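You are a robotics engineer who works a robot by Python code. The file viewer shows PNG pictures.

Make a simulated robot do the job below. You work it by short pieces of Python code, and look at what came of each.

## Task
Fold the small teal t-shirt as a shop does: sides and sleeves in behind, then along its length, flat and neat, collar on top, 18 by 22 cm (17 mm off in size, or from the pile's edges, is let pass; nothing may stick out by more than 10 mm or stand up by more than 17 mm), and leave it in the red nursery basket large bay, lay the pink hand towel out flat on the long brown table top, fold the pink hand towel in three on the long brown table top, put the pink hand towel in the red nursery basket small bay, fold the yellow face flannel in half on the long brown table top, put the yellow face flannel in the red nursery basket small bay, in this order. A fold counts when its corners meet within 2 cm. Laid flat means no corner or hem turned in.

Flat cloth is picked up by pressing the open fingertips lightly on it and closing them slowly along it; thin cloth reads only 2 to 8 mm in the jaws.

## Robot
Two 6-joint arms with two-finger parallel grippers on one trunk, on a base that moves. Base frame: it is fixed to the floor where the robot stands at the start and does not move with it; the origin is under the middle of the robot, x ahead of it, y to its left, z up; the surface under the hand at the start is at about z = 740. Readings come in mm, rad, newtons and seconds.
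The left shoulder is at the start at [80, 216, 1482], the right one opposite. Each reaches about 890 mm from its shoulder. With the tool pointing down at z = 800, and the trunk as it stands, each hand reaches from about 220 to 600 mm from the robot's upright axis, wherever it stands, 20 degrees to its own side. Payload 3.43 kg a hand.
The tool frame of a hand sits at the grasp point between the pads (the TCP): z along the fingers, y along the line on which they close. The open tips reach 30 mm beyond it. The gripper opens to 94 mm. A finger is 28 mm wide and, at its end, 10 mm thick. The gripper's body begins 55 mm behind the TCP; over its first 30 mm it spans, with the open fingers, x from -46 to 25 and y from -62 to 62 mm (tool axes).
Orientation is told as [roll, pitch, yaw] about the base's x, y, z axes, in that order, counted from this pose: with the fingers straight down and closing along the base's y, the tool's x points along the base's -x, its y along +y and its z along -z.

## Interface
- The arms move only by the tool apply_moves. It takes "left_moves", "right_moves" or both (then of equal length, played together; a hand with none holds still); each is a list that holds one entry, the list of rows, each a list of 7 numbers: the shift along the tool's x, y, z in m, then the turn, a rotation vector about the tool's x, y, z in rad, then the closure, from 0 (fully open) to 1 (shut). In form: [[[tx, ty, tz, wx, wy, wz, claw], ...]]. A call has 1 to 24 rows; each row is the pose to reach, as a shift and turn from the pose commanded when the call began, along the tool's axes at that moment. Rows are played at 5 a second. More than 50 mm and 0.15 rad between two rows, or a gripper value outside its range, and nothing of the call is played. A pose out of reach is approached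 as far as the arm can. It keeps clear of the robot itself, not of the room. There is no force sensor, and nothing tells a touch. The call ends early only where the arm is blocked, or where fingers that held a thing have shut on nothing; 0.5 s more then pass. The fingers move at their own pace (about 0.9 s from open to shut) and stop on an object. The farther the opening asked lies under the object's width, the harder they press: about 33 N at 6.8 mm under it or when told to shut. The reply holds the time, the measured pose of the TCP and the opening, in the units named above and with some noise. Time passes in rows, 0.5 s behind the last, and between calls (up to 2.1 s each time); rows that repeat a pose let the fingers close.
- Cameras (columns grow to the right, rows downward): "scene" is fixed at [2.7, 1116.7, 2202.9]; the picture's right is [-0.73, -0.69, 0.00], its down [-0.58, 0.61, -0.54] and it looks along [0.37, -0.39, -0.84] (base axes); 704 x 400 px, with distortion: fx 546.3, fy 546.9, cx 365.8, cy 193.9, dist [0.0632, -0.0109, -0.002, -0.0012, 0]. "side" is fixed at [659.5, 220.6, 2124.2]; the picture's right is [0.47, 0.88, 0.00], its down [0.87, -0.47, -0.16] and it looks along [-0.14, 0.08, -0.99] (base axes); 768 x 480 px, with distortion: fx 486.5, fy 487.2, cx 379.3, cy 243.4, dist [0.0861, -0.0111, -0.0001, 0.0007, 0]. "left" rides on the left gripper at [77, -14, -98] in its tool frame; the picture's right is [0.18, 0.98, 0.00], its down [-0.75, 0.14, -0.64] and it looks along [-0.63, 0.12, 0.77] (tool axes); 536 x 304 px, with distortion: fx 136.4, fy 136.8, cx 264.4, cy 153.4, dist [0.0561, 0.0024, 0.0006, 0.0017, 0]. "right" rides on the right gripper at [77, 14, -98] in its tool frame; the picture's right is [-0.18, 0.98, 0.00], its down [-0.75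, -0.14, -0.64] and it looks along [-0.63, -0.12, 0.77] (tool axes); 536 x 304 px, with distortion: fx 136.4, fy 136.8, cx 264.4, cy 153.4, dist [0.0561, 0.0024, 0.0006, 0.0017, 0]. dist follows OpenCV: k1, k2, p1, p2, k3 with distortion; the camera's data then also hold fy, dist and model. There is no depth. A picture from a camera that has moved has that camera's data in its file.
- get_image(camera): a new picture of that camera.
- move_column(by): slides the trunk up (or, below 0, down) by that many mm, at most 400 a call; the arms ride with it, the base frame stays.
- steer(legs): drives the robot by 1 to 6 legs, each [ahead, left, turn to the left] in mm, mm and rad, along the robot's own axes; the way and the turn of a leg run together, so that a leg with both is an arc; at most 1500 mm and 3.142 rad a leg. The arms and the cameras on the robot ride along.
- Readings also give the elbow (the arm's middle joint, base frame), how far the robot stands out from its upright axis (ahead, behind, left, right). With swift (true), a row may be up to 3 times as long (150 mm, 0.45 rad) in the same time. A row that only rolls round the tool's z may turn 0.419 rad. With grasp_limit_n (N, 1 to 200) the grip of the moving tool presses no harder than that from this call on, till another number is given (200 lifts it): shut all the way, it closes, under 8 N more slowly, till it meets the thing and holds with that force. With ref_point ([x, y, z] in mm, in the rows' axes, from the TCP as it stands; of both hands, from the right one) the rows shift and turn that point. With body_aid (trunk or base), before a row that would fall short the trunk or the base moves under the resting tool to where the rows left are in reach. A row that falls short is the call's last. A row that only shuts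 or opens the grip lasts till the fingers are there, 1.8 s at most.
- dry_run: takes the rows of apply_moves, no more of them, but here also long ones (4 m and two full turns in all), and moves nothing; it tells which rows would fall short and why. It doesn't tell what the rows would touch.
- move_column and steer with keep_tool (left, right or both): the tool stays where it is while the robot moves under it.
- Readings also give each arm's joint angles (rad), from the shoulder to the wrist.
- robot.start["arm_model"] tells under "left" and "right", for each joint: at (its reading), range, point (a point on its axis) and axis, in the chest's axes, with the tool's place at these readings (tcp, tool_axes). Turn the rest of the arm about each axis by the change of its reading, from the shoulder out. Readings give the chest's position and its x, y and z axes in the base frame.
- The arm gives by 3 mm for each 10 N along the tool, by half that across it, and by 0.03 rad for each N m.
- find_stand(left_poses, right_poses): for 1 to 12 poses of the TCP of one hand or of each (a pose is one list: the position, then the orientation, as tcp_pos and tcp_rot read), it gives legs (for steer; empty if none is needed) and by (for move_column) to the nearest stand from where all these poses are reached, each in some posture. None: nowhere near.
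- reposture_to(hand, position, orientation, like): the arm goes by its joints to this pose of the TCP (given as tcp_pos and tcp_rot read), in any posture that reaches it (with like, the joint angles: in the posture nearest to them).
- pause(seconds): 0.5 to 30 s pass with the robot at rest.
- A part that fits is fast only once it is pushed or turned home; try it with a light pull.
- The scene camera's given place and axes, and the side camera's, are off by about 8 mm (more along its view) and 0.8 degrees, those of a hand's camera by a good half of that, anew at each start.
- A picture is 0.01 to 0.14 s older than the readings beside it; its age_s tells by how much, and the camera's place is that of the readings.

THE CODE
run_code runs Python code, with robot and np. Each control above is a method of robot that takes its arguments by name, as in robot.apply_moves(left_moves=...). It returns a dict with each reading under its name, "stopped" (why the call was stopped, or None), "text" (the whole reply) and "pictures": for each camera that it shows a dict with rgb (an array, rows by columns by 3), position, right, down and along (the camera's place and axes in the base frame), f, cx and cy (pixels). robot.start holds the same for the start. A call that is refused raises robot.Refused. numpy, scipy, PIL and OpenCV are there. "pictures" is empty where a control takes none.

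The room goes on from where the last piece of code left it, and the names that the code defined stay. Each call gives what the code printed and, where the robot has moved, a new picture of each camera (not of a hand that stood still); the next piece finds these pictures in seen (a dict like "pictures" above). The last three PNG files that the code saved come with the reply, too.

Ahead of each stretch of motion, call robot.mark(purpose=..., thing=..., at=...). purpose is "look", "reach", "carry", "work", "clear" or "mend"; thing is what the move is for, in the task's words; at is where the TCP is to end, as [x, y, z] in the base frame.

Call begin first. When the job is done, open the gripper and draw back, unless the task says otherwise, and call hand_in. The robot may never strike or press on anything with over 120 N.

Request:
begin()

```text
The code runs in /workdir/runs/start0.
time: 0.0
left_tcp_pos: [355.2, 410.9, 1008.6]
left_tcp_rot: [-0.002, 0.0, 0.002]
left_gripper_width: 94.0
left_joint angles: [0.618, -0.014, 0.0, 2.002, 0.002, -1.988, -0.616]
left_elbow: [106.0, 234.0, 1119.0]
right_tcp_pos: [537.6, 58.7, 1075.0]
right_tcp_rot: [0.002, -0.004, 0.0]
right_gripper_width: 94.0
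right_joint angles: [-0.541, 0.562, 0.0, 1.395, 0.0, -1.953, 0.539]
right_elbow: [273.0, -100.0, 1195.0]
trunk travel left (down, up): [-814.0, 26.0]
robot x, y, heading: [0.5, -3.1, 0.004]
stands out: [590.0, 330.0, 470.0, 310.0]
chest position: [0.3, 0.1, 1482.1]
chest axes: [[1.0, 0.0, -0.0002], [0.0, 1.0, -0.0001], [0.0002, 0.0001, 1.0]]
at 0 s; pictures: scene, right, left, side
```

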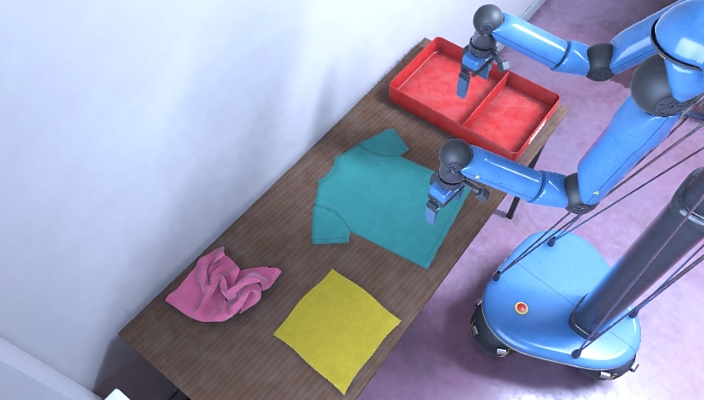

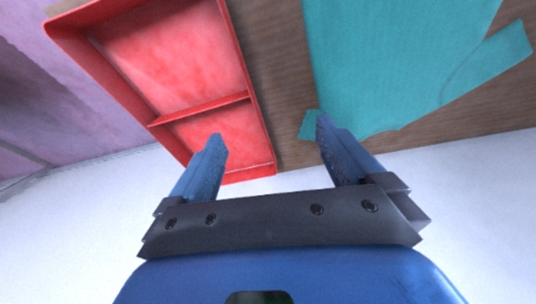

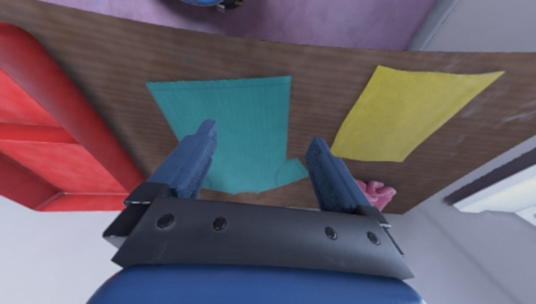

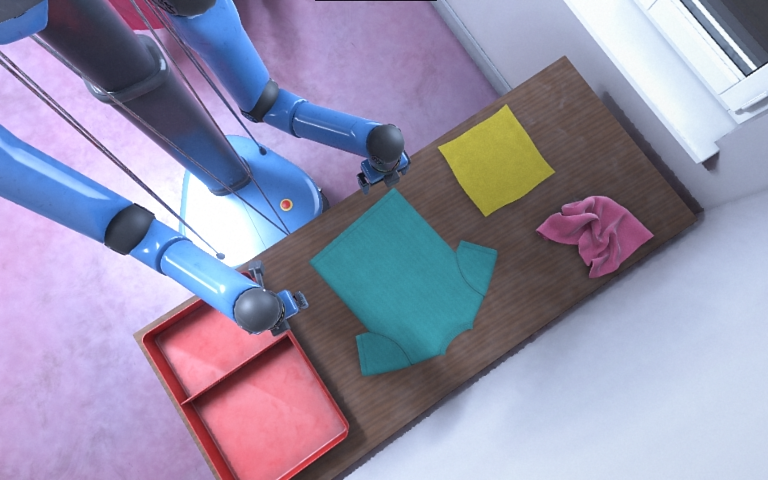

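```python
import numpy as np, cv2, json
from PIL import Image
from scipy.spatial.transform import Rotation as R
print(robot.start.keys())
for k,v in robot.start['pictures'].items():
    print(k,{kk:(vv if kk!='rgb' else vv.shape) for kk,vv in v.items()})
print(robot.start['arm_model'])
print(robot.start['text'])
print([m for m in dir(robot) if not m.startswith('_')])
```

```text
dict_keys(['stopped', 'text', 'time', 'left_tcp_pos', 'left_tcp_rot', 'left_gripper_width', 'left_joint angles', 'left_elbow', 'right_tcp_pos', 'right_tcp_rot', 'right_gripper_width', 'right_joint angles', 'right_elbow', 'trunk travel left (down, up)', 'robot x, y, heading', 'stands out', 'chest position', 'chest axes', 'pictures', 'arm_model'])
scene {'position': array([   2.7, 1116.7, 2202.9]), 'right': array([-0.7264, -0.6872,  0.    ]), 'down': array([-0.5769,  0.6098, -0.5434]), 'along': array([ 0.3735, -0.3948, -0.8394]), 'f': 546.3, 'cx': 365.8, 'cy': 193.9, 'fy': 546.9, 'dist': array([ 0.0632, -0.0109, -0.002 , -0.0012,  0.    ]), 'model': 'radial', 'age_s': 0.041, 'rgb': (400, 704, 3)}
right {'position': array([ 460.5,   72. , 1173.1]), 'right': array([0.1829, 0.9831, 0.0025]), 'down': array([ 0.7526, -0.1417,  0.643 ]), 'along': array([ 0.6325, -0.1156, -0.7659]), 'f': 136.4, 'cx': 264.4, 'cy': 153.4, 'fy': 136.8, 'dist': array([0.0561, 0.0024, 0.0006, 0.0017, 0.    ]), 'model': 'radial', 'age_s': 0.031, 'rgb': (304, 536, 3)}
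left {'position': array([ 278.5,  396.3, 1106.8]), 'right': array([-1.855e-01,  9.827e-01, -5.000e-04]), 'down': array([0.7535, 0.1426, 0.6418]), 'along': array([ 0.6307,  0.1187, -0.7669]), 'f': 136.4, 'cx': 264.4, 'cy': 153.4, 'fy': 136.8, 'dist': array([0.0561, 0.0024, 0.0006, 0.0017, 0.    ]), 'model': 'radial', 'age_s': 0.015, 'rgb': (304, 536, 3)}
side {'position': array([ 659.5,  220.6, 2124.2]), 'right': array([0.4739, 0.8806, 0.    ]), 'down': array([ 0.8693, -0.4679, -0.1595]), 'along': array([-0.1404,  0.0756, -0.9872]), 'f': 486.5, 'cx': 379.3, 'cy': 243.4, 'fy': 487.2, 'dist': array([ 0.0861, -0.0111, -0.0001,  0.0007,  0.    ]), 'model': 'radial', 'age_s': 0.021, 'rgb': (480, 768, 3)}
{'left': {'at': [0.61837, -0.01414, 0.0, 2.00119, 0.00209, -1.98741, -0.6161], 'range': [[-1.8675, 1.8675], [-1.15192, 2.16421], [0.0, 0.0], [0.03491, 2.56563], [-2.86234, 2.86234], [-2.00713, 2.00713], [-3.00197, 3.00197]], 'point': [[79.7, 215.5, 102.1], [79.7, 215.5, 0.2], [78.5, 214.6, -108.5], [105.7, 234.0, -362.7], [193.7, 296.5, -355.4], [354.6, 411.0, -268.1], [354.7, 410.9, -338.1]], 'axis': [[-0.0002, -0.0001, 1.0], [0.5796, -0.8149, 0.0], [0.0, 0.0, 0.0], [0.5796, -0.8149, 0.0], [-0.7452, -0.5301, -0.4045], [0.5789, -0.8154, 0.002], [-0.0011, 0.0017, 1.0]], 'slides': [False, False, False, False, False, False, False], 'tcp': [354.8, 410.7, -473.0], 'tool_axes': [[-1.0, -0.0012, -0.0011], [-0.0012, 1.0, -0.0017], [0.0011, -0.0017, -1.0]]}, 'right': {'at': [-0.54035, 0.56217, 0.0, 1.39382, -0.00052, -1.95285, 0.53948], 'range': [[-1.8675, 1.8675], [-1.15192, 2.16421], [0.0, 0.0], [0.03491, 2.56563], [-2.86234, 2.86234], [-2.00713, 2.00713], [-3.00197, 3.00197]], 'point': [[79.7, -215.8, 102.1], [79.7, -215.8, 0.2], [129.4, -186.0, -91.8], [272.3, -100.3, -286.7], [364.9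, -44.7, -282.8], [536.5, 58.3, -201.6], [536.8, 58.4, -271.6]], 'axis': [[0.0002, 0.0001, -1.0], [0.5144, -0.8575, 0.0], [0.0, 0.0, 0.0], [0.5144, -0.8575, 0.0], [0.7946, 0.4767, 0.3759], [0.5143, -0.8576, 0.0005], [0.0031, 0.0013, -1.0]], 'slides': [False, False, False, False, False, False, False], 'tcp': [537.2, 58.5, -406.6], 'tool_axes': [[-1.0, -0.0007, -0.0031], [-0.0007, 1.0, 0.0013], [0.0031, 0.0013, -1.0]]}}
time: 0.0
left_tcp_pos: [355.2, 410.9, 1008.6]
left_tcp_rot: [-0.002, 0.0, 0.002]
left_gripper_width: 94.0
left_joint angles: [0.618, -0.014, 0.0, 2.002, 0.002, -1.988, -0.616]
left_elbow: [106.0, 234.0, 1119.0]
right_tcp_pos: [537.6, 58.7, 1075.0]
right_tcp_rot: [0.002, -0.004, 0.0]
right_gripper_width: 94.0
right_joint angles: [-0.541, 0.562, 0.0, 1.395, 0.0, -1.953, 0.539]
right_elbow: [273.0, -100.0, 1195.0]
trunk travel left (down, up): [-814.0, 26.0]
robot x, y, heading: [0.5, -3.1, 0.004]
stands out: [590.0, 330.0, 470.0, 310.0]
chest position: [0.3, 0.1, 1482.1]
chest axes: [[1.0, 0.0, -0.0002], [0.0, 1.0, -0.0001], [0.0002, 0.0001, 1.0]]
['Refused', 'start']
at 0 s; pictures: none, as the robot has not moved
```

```python
def camK(c):
    return np.array([[c['f'],0,c['cx']],[0,c.get('fy',c['f']),c['cy']],[0,0,1.]]), np.array(c.get('dist',np.zeros(5)),float)
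def camR(c):
    M=np.array([c['right'],c['down'],c['along']],float)
    u,s,vt=np.linalg.svd(M); return u@vt
def proj(c,P):
    P=np.asarray(P,float); sh=P.shape[:-1]; P=P.reshape(-1,3)
    K,d=camK(c); Q=(P-np.array(c['position']))@camR(c).T
    z=np.maximum(Q[:,2],1e-6); x=Q[:,0]/z; y=Q[:,1]/z
    r2=x*x+y*y; rad=1+d[0]*r2+d[1]*r2*r2+d[4]*r2**3
    xd=x*rad+2*d[2]*x*y+d[3]*(r2+2*x*x); yd=y*rad+d[2]*(r2+2*y*y)+2*d[3]*x*y
    uv=np.stack([K[0,0]*xd+K[0,2],K[1,1]*yd+K[1,2]],-1)
    uv[(Q[:,2]<1)|(r2>(9 if K[0,0]<200 else 2))]=-1e4
    return uv.reshape(sh+(2,))
def ray(c,uv):
    K,d=camK(c); uv=np.asarray(uv,float).reshape(-1,1,2)
    n=cv2.undistortPointsIter(uv,K,d,None,None,(cv2.TERM_CRITERIA_COUNT|cv2.TERM_CRITERIA_EPS,100,1e-9)).reshape(-1,2)
    D=np.c_[n,np.ones(len(n))]@camR(c)
    return D/np.linalg.norm(D,axis=1,keepdims=True)
def back(c,uv,z=740):
    D=ray(c,uv); p=np.array(c['position'],float)
    t=(z-p[2])/D[:,2]
    return p+D*t[:,None]
def ortho(c,x0,x1,y0,y1,z=740,s=1.0,grid=50,lab=True):
    # picture: up = +x, left = +y
    xs=np.arange(x1,x0,-1/s); ys=np.arange(y1,y0,-1/s)
    X,Y=np.meshgrid(xs,ys,indexing='ij')
    uv=proj(c,np.stack([X,Y,np.full_like(X,z)],-1)).astype(np.float32)
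    im=cv2.remap(np.ascontiguousarray(c['rgb']),uv[...,0],uv[...,1],cv2.INTER_CUBIC)
    if grid:
        ov=im.copy()
        for x in range(int(np.ceil(x0/grid))*grid,int(x1)+1,grid):
            r=int(round((x1-x)*s)); cv2.line(ov,(0,r),(im.shape[1],r),(255,255,255),1)
        for y in range(int(np.ceil(y0/grid))*grid,int(y1)+1,grid):
            q=int(round((y1-y)*s)); cv2.line(ov,(q,0),(q,im.shape[0]),(255,255,255),1)
        im=cv2.addWeighted(ov,0.25,im,0.75,0)
        if lab:
            st=grid if grid*s>=40 else 2*grid
            for x in range(int(np.ceil(x0/st))*st,int(x1)+1,st):
                cv2.putText(im,str(x),(2,int((x1-x)*s)-2),0,0.4,(255,255,0),1,cv2.LINE_AA)
            for y in range(int(np.ceil(y0/st))*st,int(y1)+1,st):
                cv2.putText(im,str(y),(int((y1-y)*s)+2,12),0,0.4,(255,255,0),1,cv2.LINE_AA)
    return im
def save(im,n): Image.fromarray(im).save(n)
P0=robot.start['pictures']
save(ortho(P0['side'],250,1100,-400,1150,s=0.9),'o_side.png')
save(ortho(P0['scene'],250,1100,-400,1150,s=0.9),'o_scene.png')
save(ortho(P0['left'],250,1100,-400,1150,s=0.9),'o_left.png')
```

```text
at 0 s; pictures: o_side.png, o_scene.png, o_left.png
```

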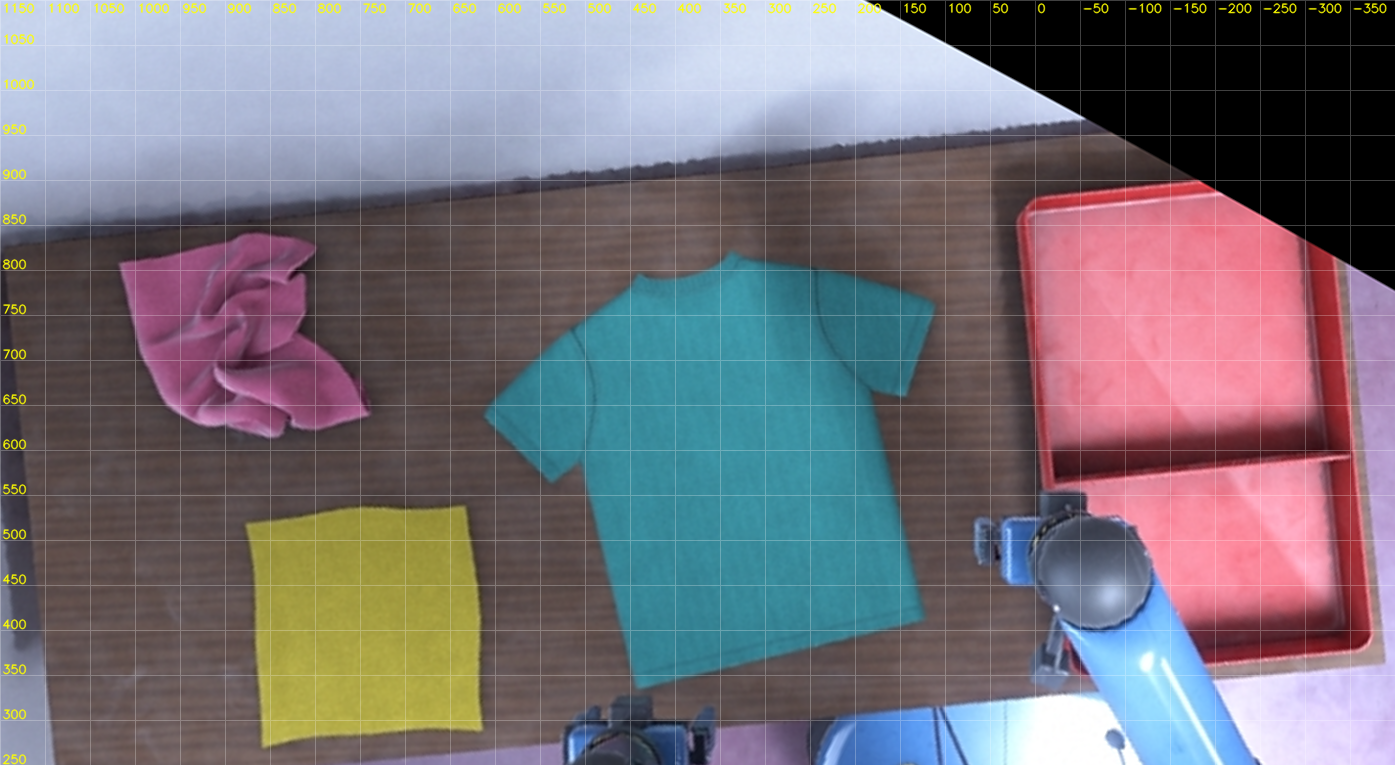

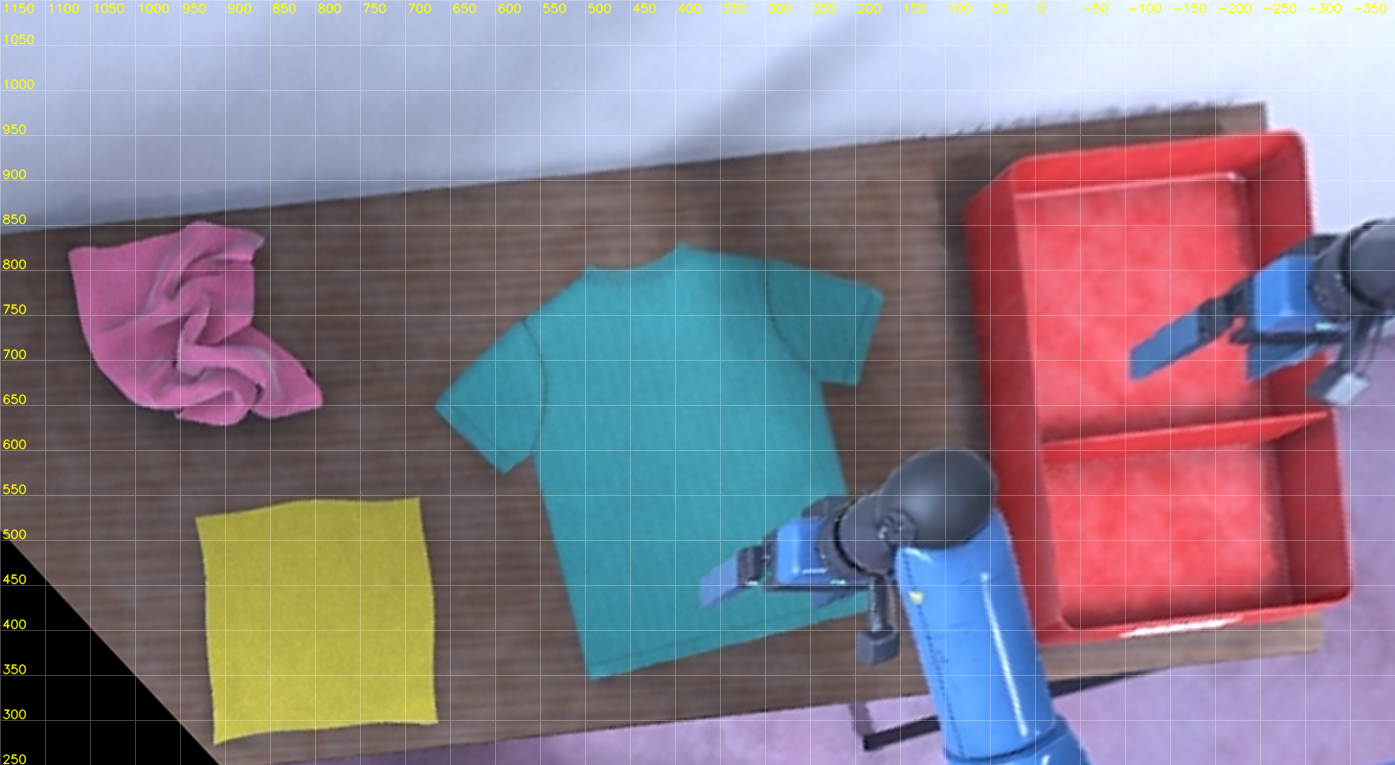

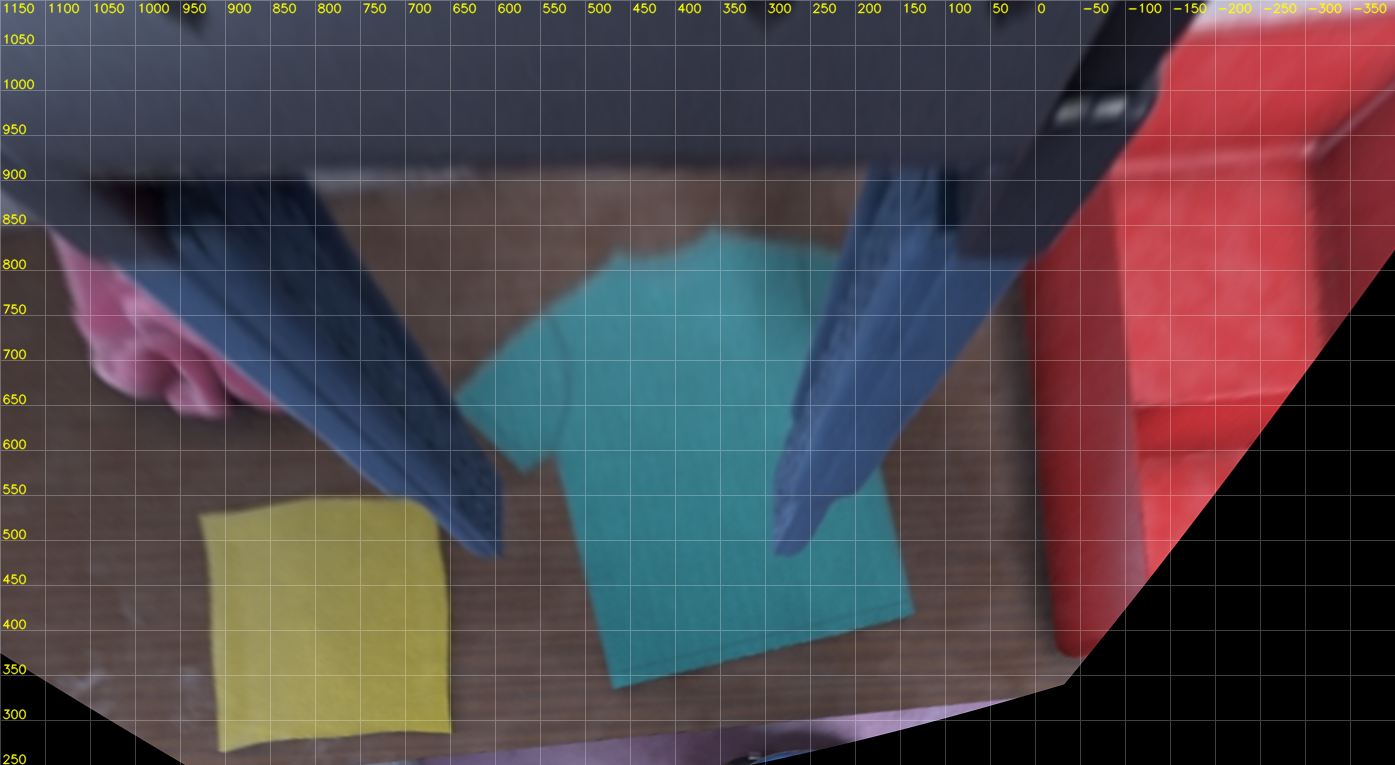

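```python
def grab(cam,n=1):
    cs=[]
    for i in range(n):
        r=robot.get_image(camera=cam); cs.append(r['pictures'][cam])
    c=dict(cs[-1]); c['rgb']=np.clip(np.mean([x['rgb'].astype(float) for x in cs],0)+.5,0,255).astype(np.uint8)
    for k in ['position','right','down','along']: c[k]=np.mean([x[k] for x in cs],0)
    c['t']=r.get('time'); c['r']=r
    return c
A0={k:grab(k,4) for k in ['side','scene','left','right']}
print({k:A0[k]['t'] for k in A0}); print(A0['right']['r']['text'])
def zoom(c,u0,v0,u1,v1,s=4,pts=None,gam=1.0,tick=10):
    im=c['rgb'] if isinstance(c,dict) else c
    M=np.array([[s,0,-(u0)*s],[0,s,-(v0)*s]],float)
    o=cv2.warpAffine(im,M,(int((u1-u0)*s),int((v1-v0)*s)),flags=cv2.INTER_CUBIC)
    if gam!=1: o=(255*(o/255.)**gam).astype(np.uint8)
    st=tick
    while st*s<45: st*=2
    for u in range(int(np.ceil(u0/st))*st,int(u1),st):
        x=int((u-u0)*s); cv2.line(o,(x,0),(x,8),(255,255,0),1); cv2.putText(o,str(u),(x+2,18),0,0.38,(255,255,0),1,cv2.LINE_AA)
    for v in range(int(np.ceil(v0/st))*st,int(v1),st):
        y=int((v-v0)*s); cv2.line(o,(0,y),(8,y),(255,255,0),1); cv2.putText(o,str(v),(10,y+4),0,0.38,(255,255,0),1,cv2.LINE_AA)
    if pts is not None:
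        for p in np.reshape(pts,(-1,2)):
            cv2.circle(o,(int(round((p[0]-u0)*s)),int(round((p[1]-v0)*s))),3,(0,255,0),1,cv2.LINE_AA)
    return o
save(zoom(A0['side'],230,90,580,400,4),'a.png')
save(zoom(A0['scene'],250,20,580,400,3.5),'b.png')
save(zoom(A0['left'],0,0,536,304,3),'c.png')
```

```text
{'side': None, 'scene': None, 'left': None, 'right': None}
taken
at 0 s; pictures: a.png, b.png, c.png
```

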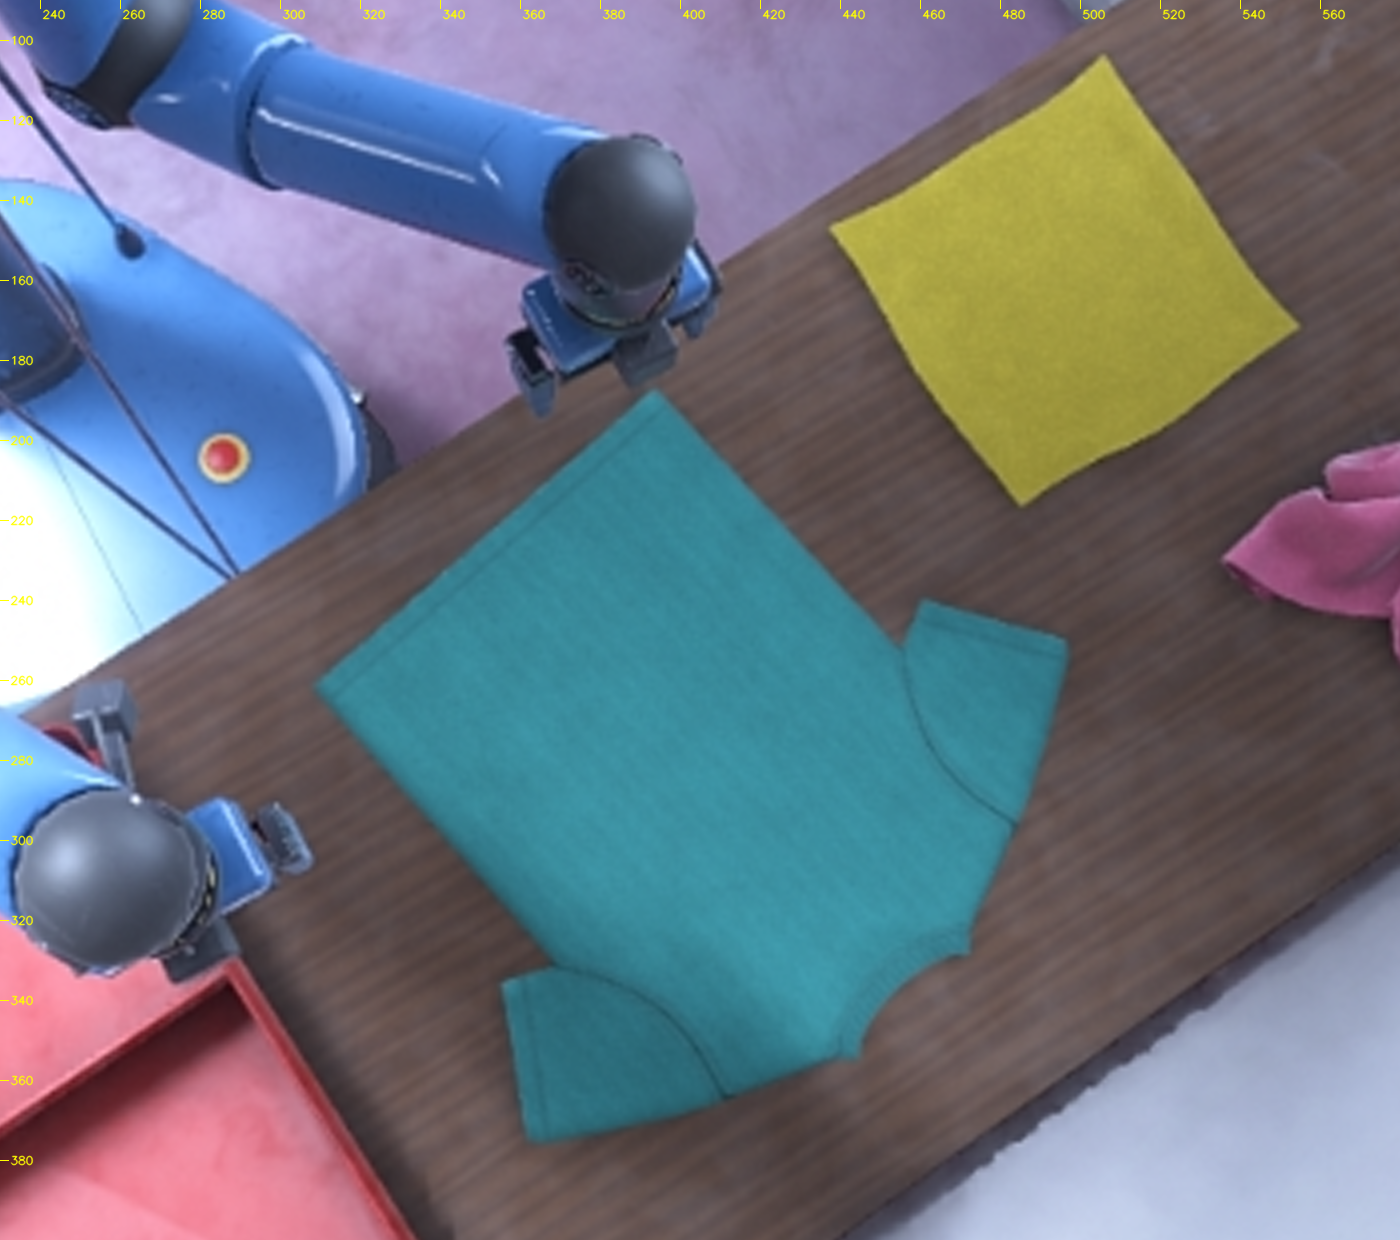

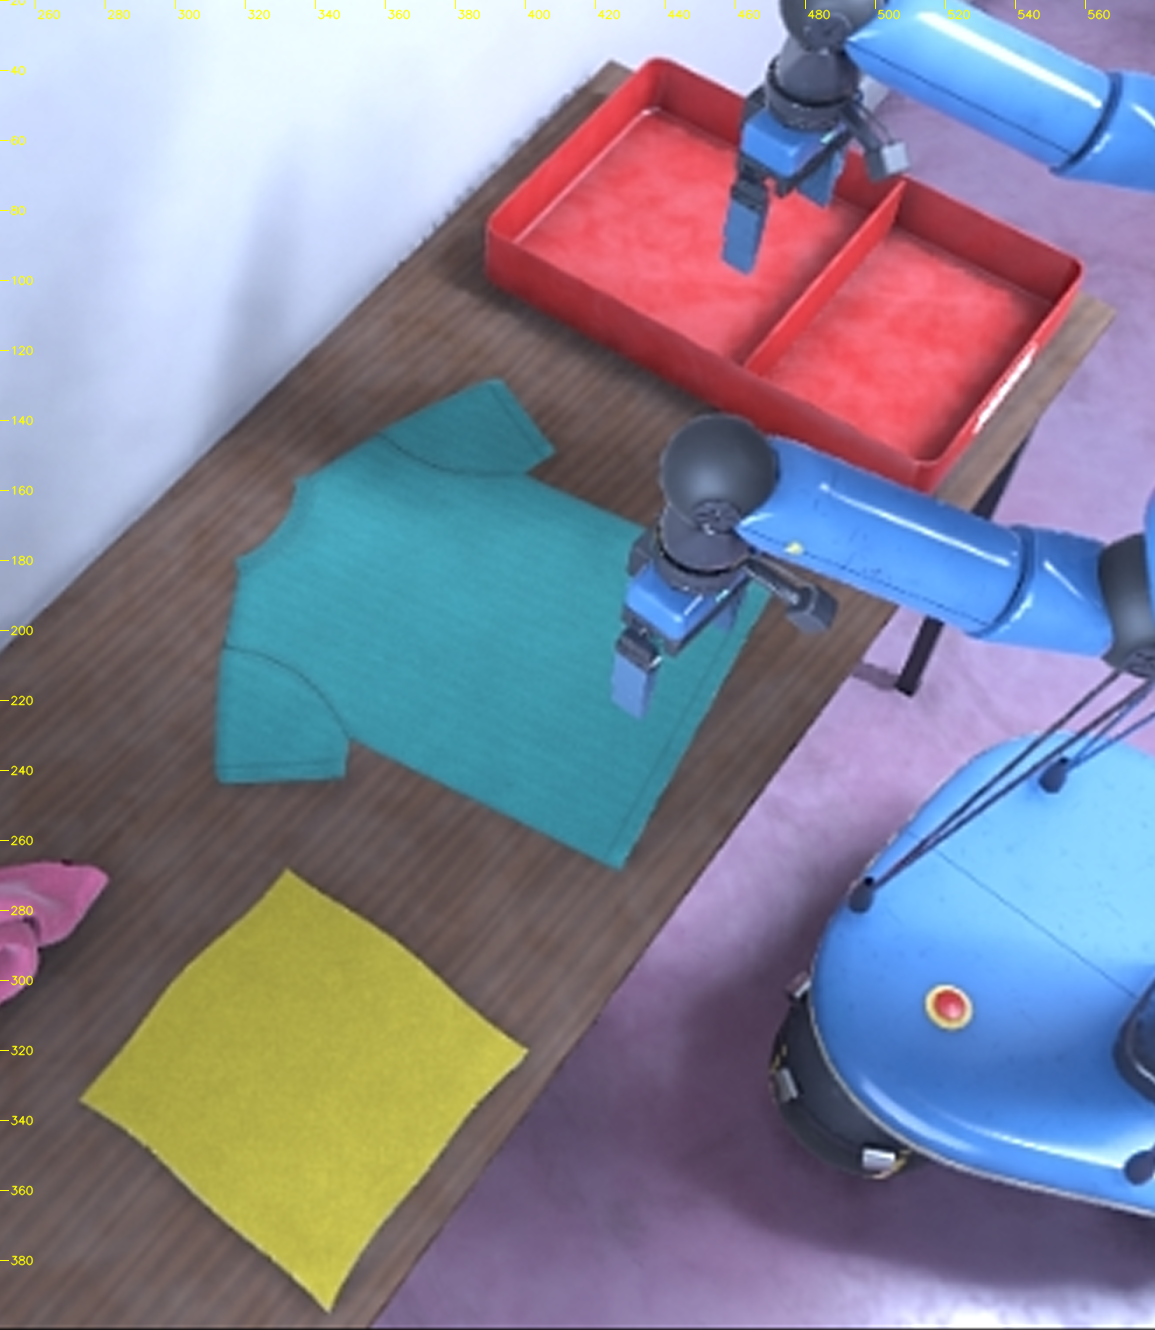

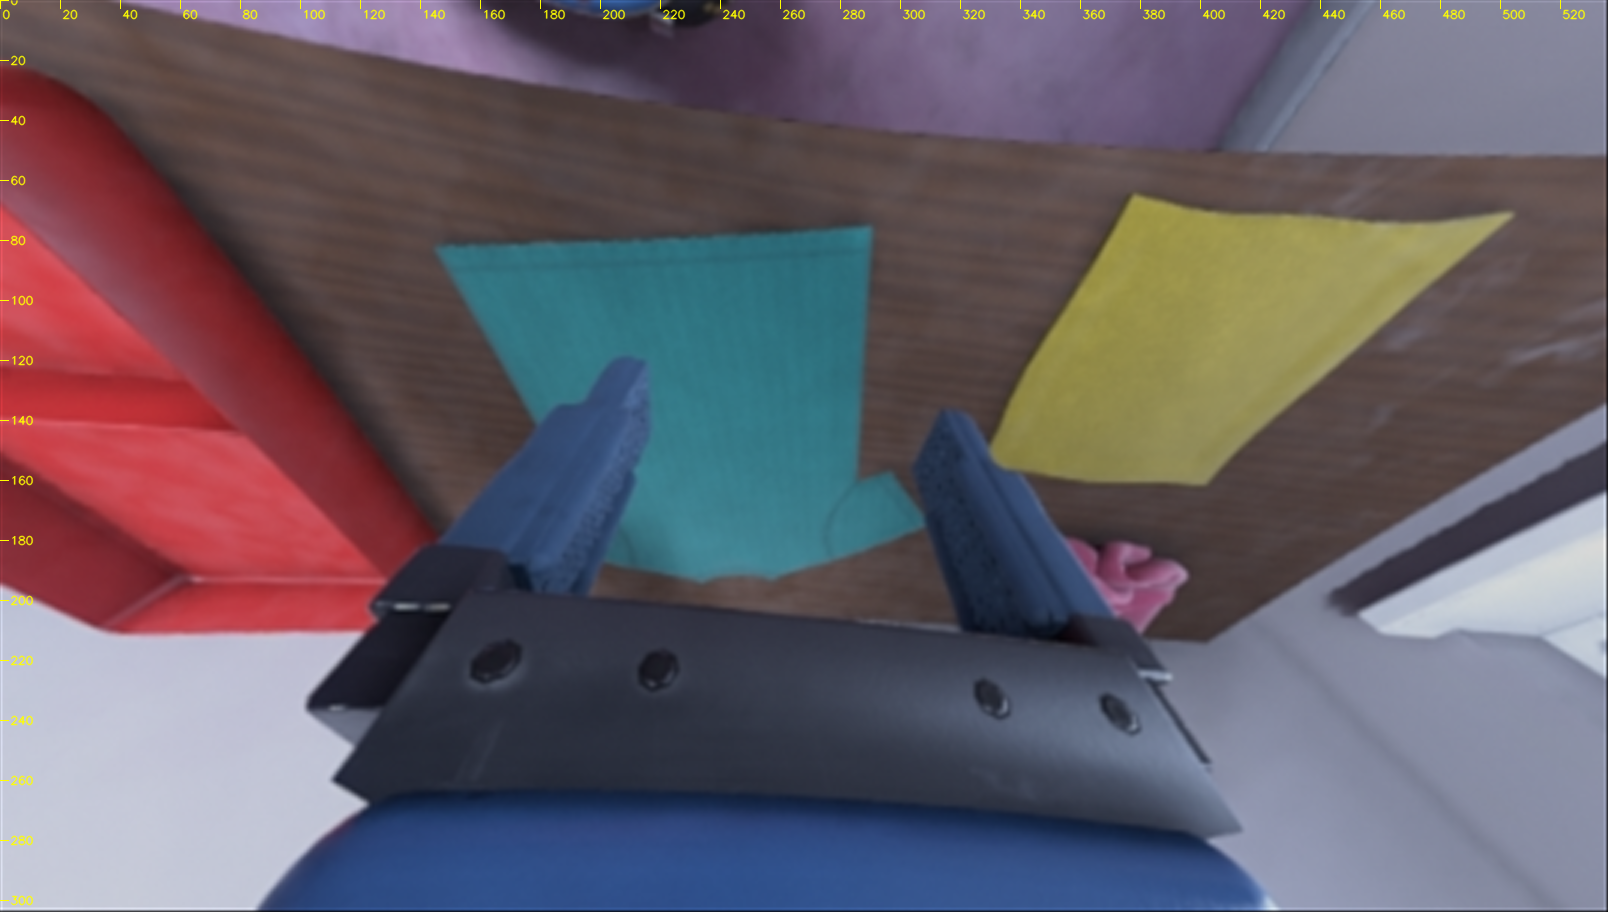

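```python
save(zoom(A0['right'],0,0,536,304,3),'a.png')
save(zoom(A0['side'],490,30,730,300,5),'b.png')
save(zoom(A0['scene'],100,220,320,400,6),'c.png')
```

```text
at 0 s; pictures: a.png, b.png, c.png
```

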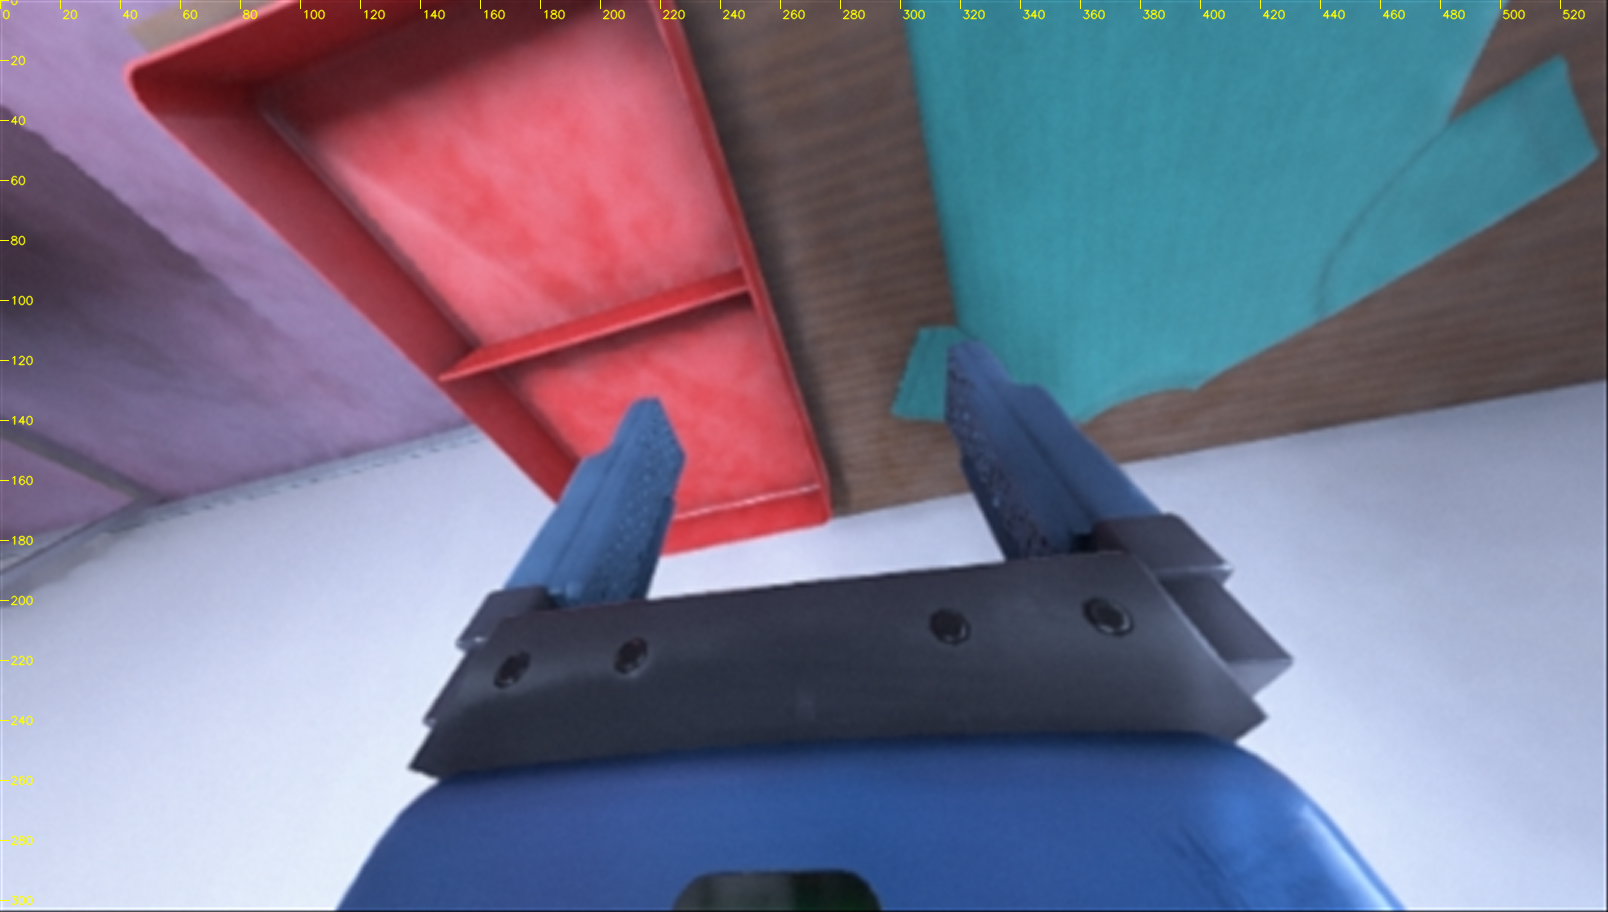

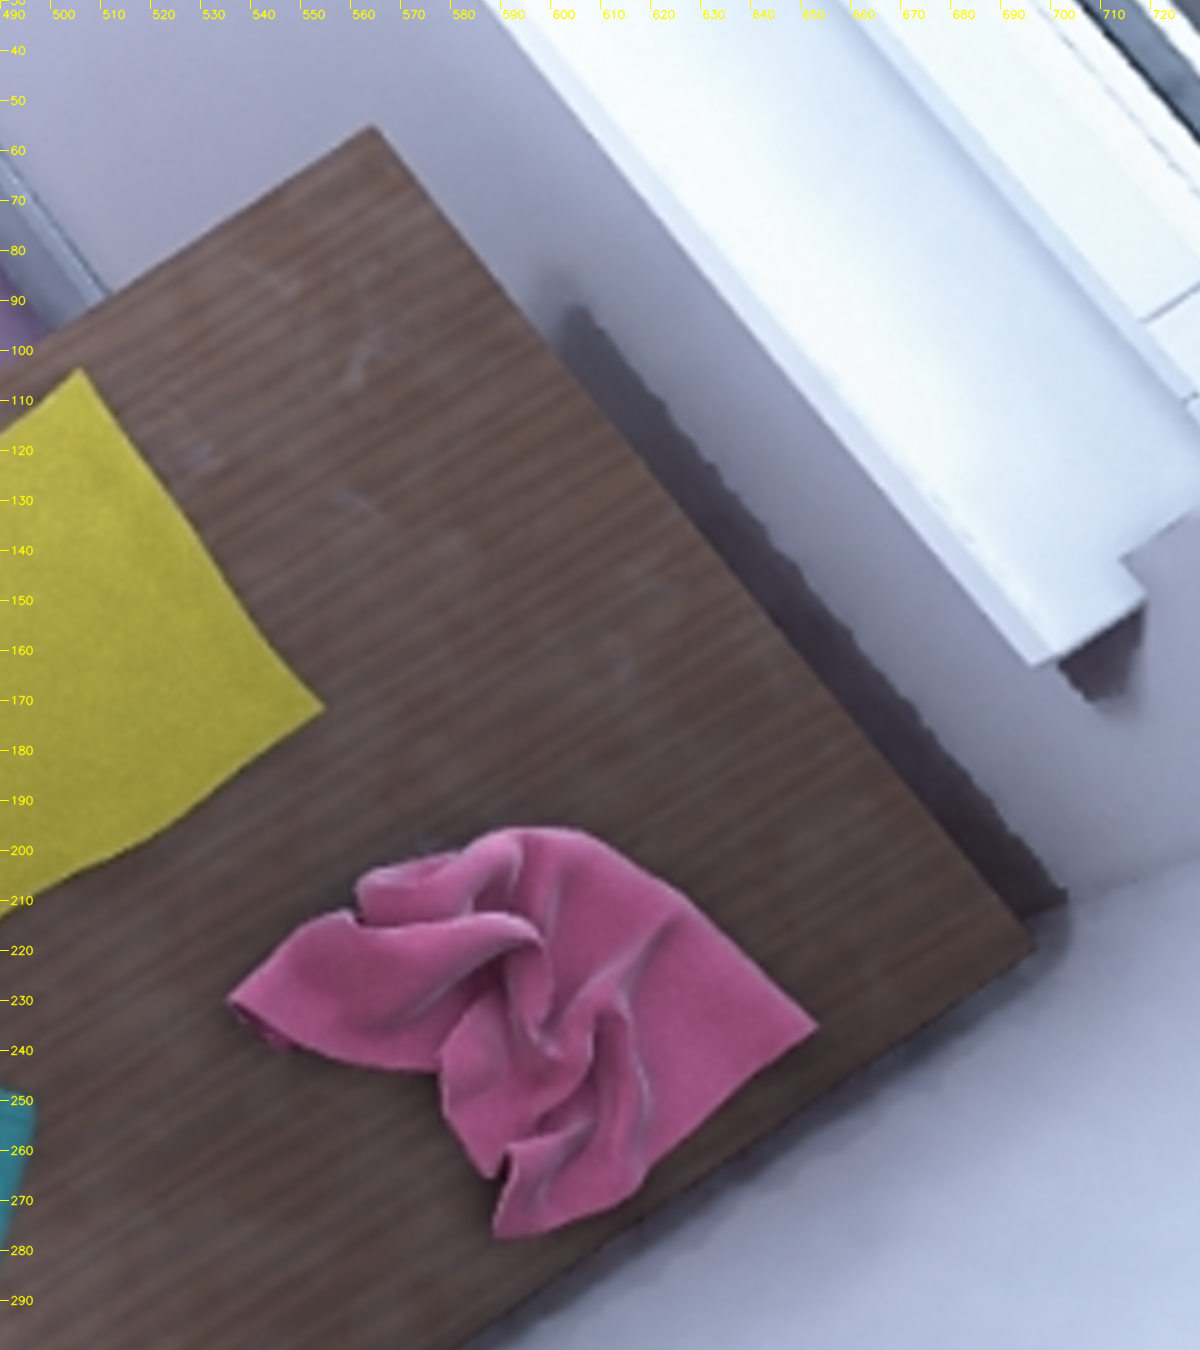

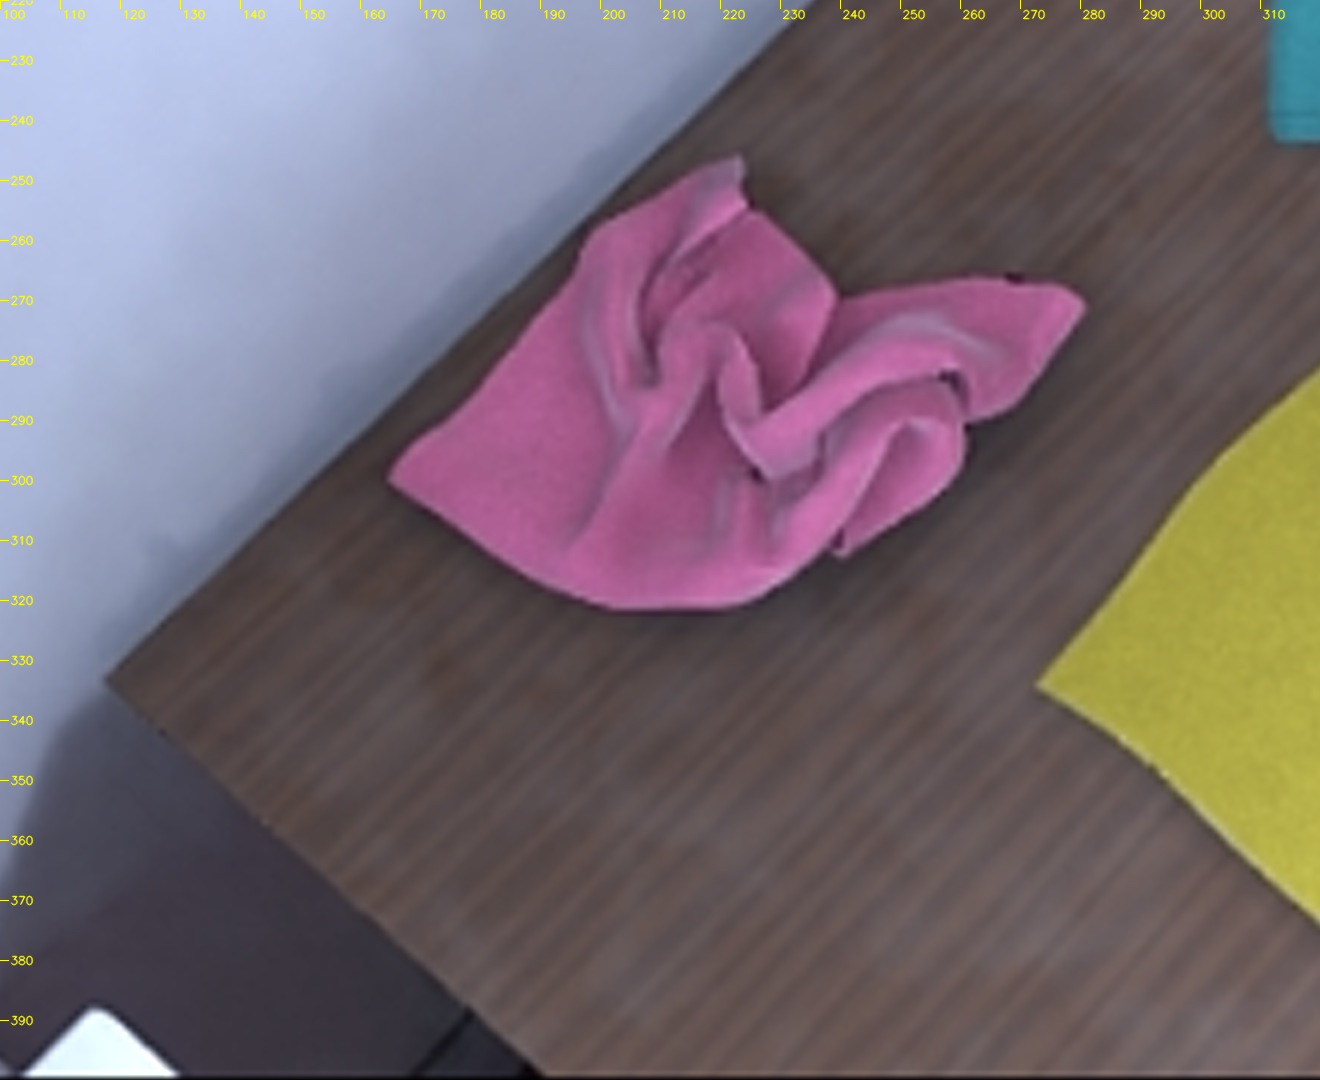

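```python
save(zoom(A0['side'],120,250,380,480,5),'a.png')
im=zoom(A0['side'],410,290,500,380,10).astype(float)
im=np.clip((im-im.mean())*2+128,0,255).astype(np.uint8)
save(im,'b.png')
save(zoom(A0['scene'],370,0,600,240,5),'c.png')
```

```text
at 0 s; pictures: a.png, b.png, c.png
```

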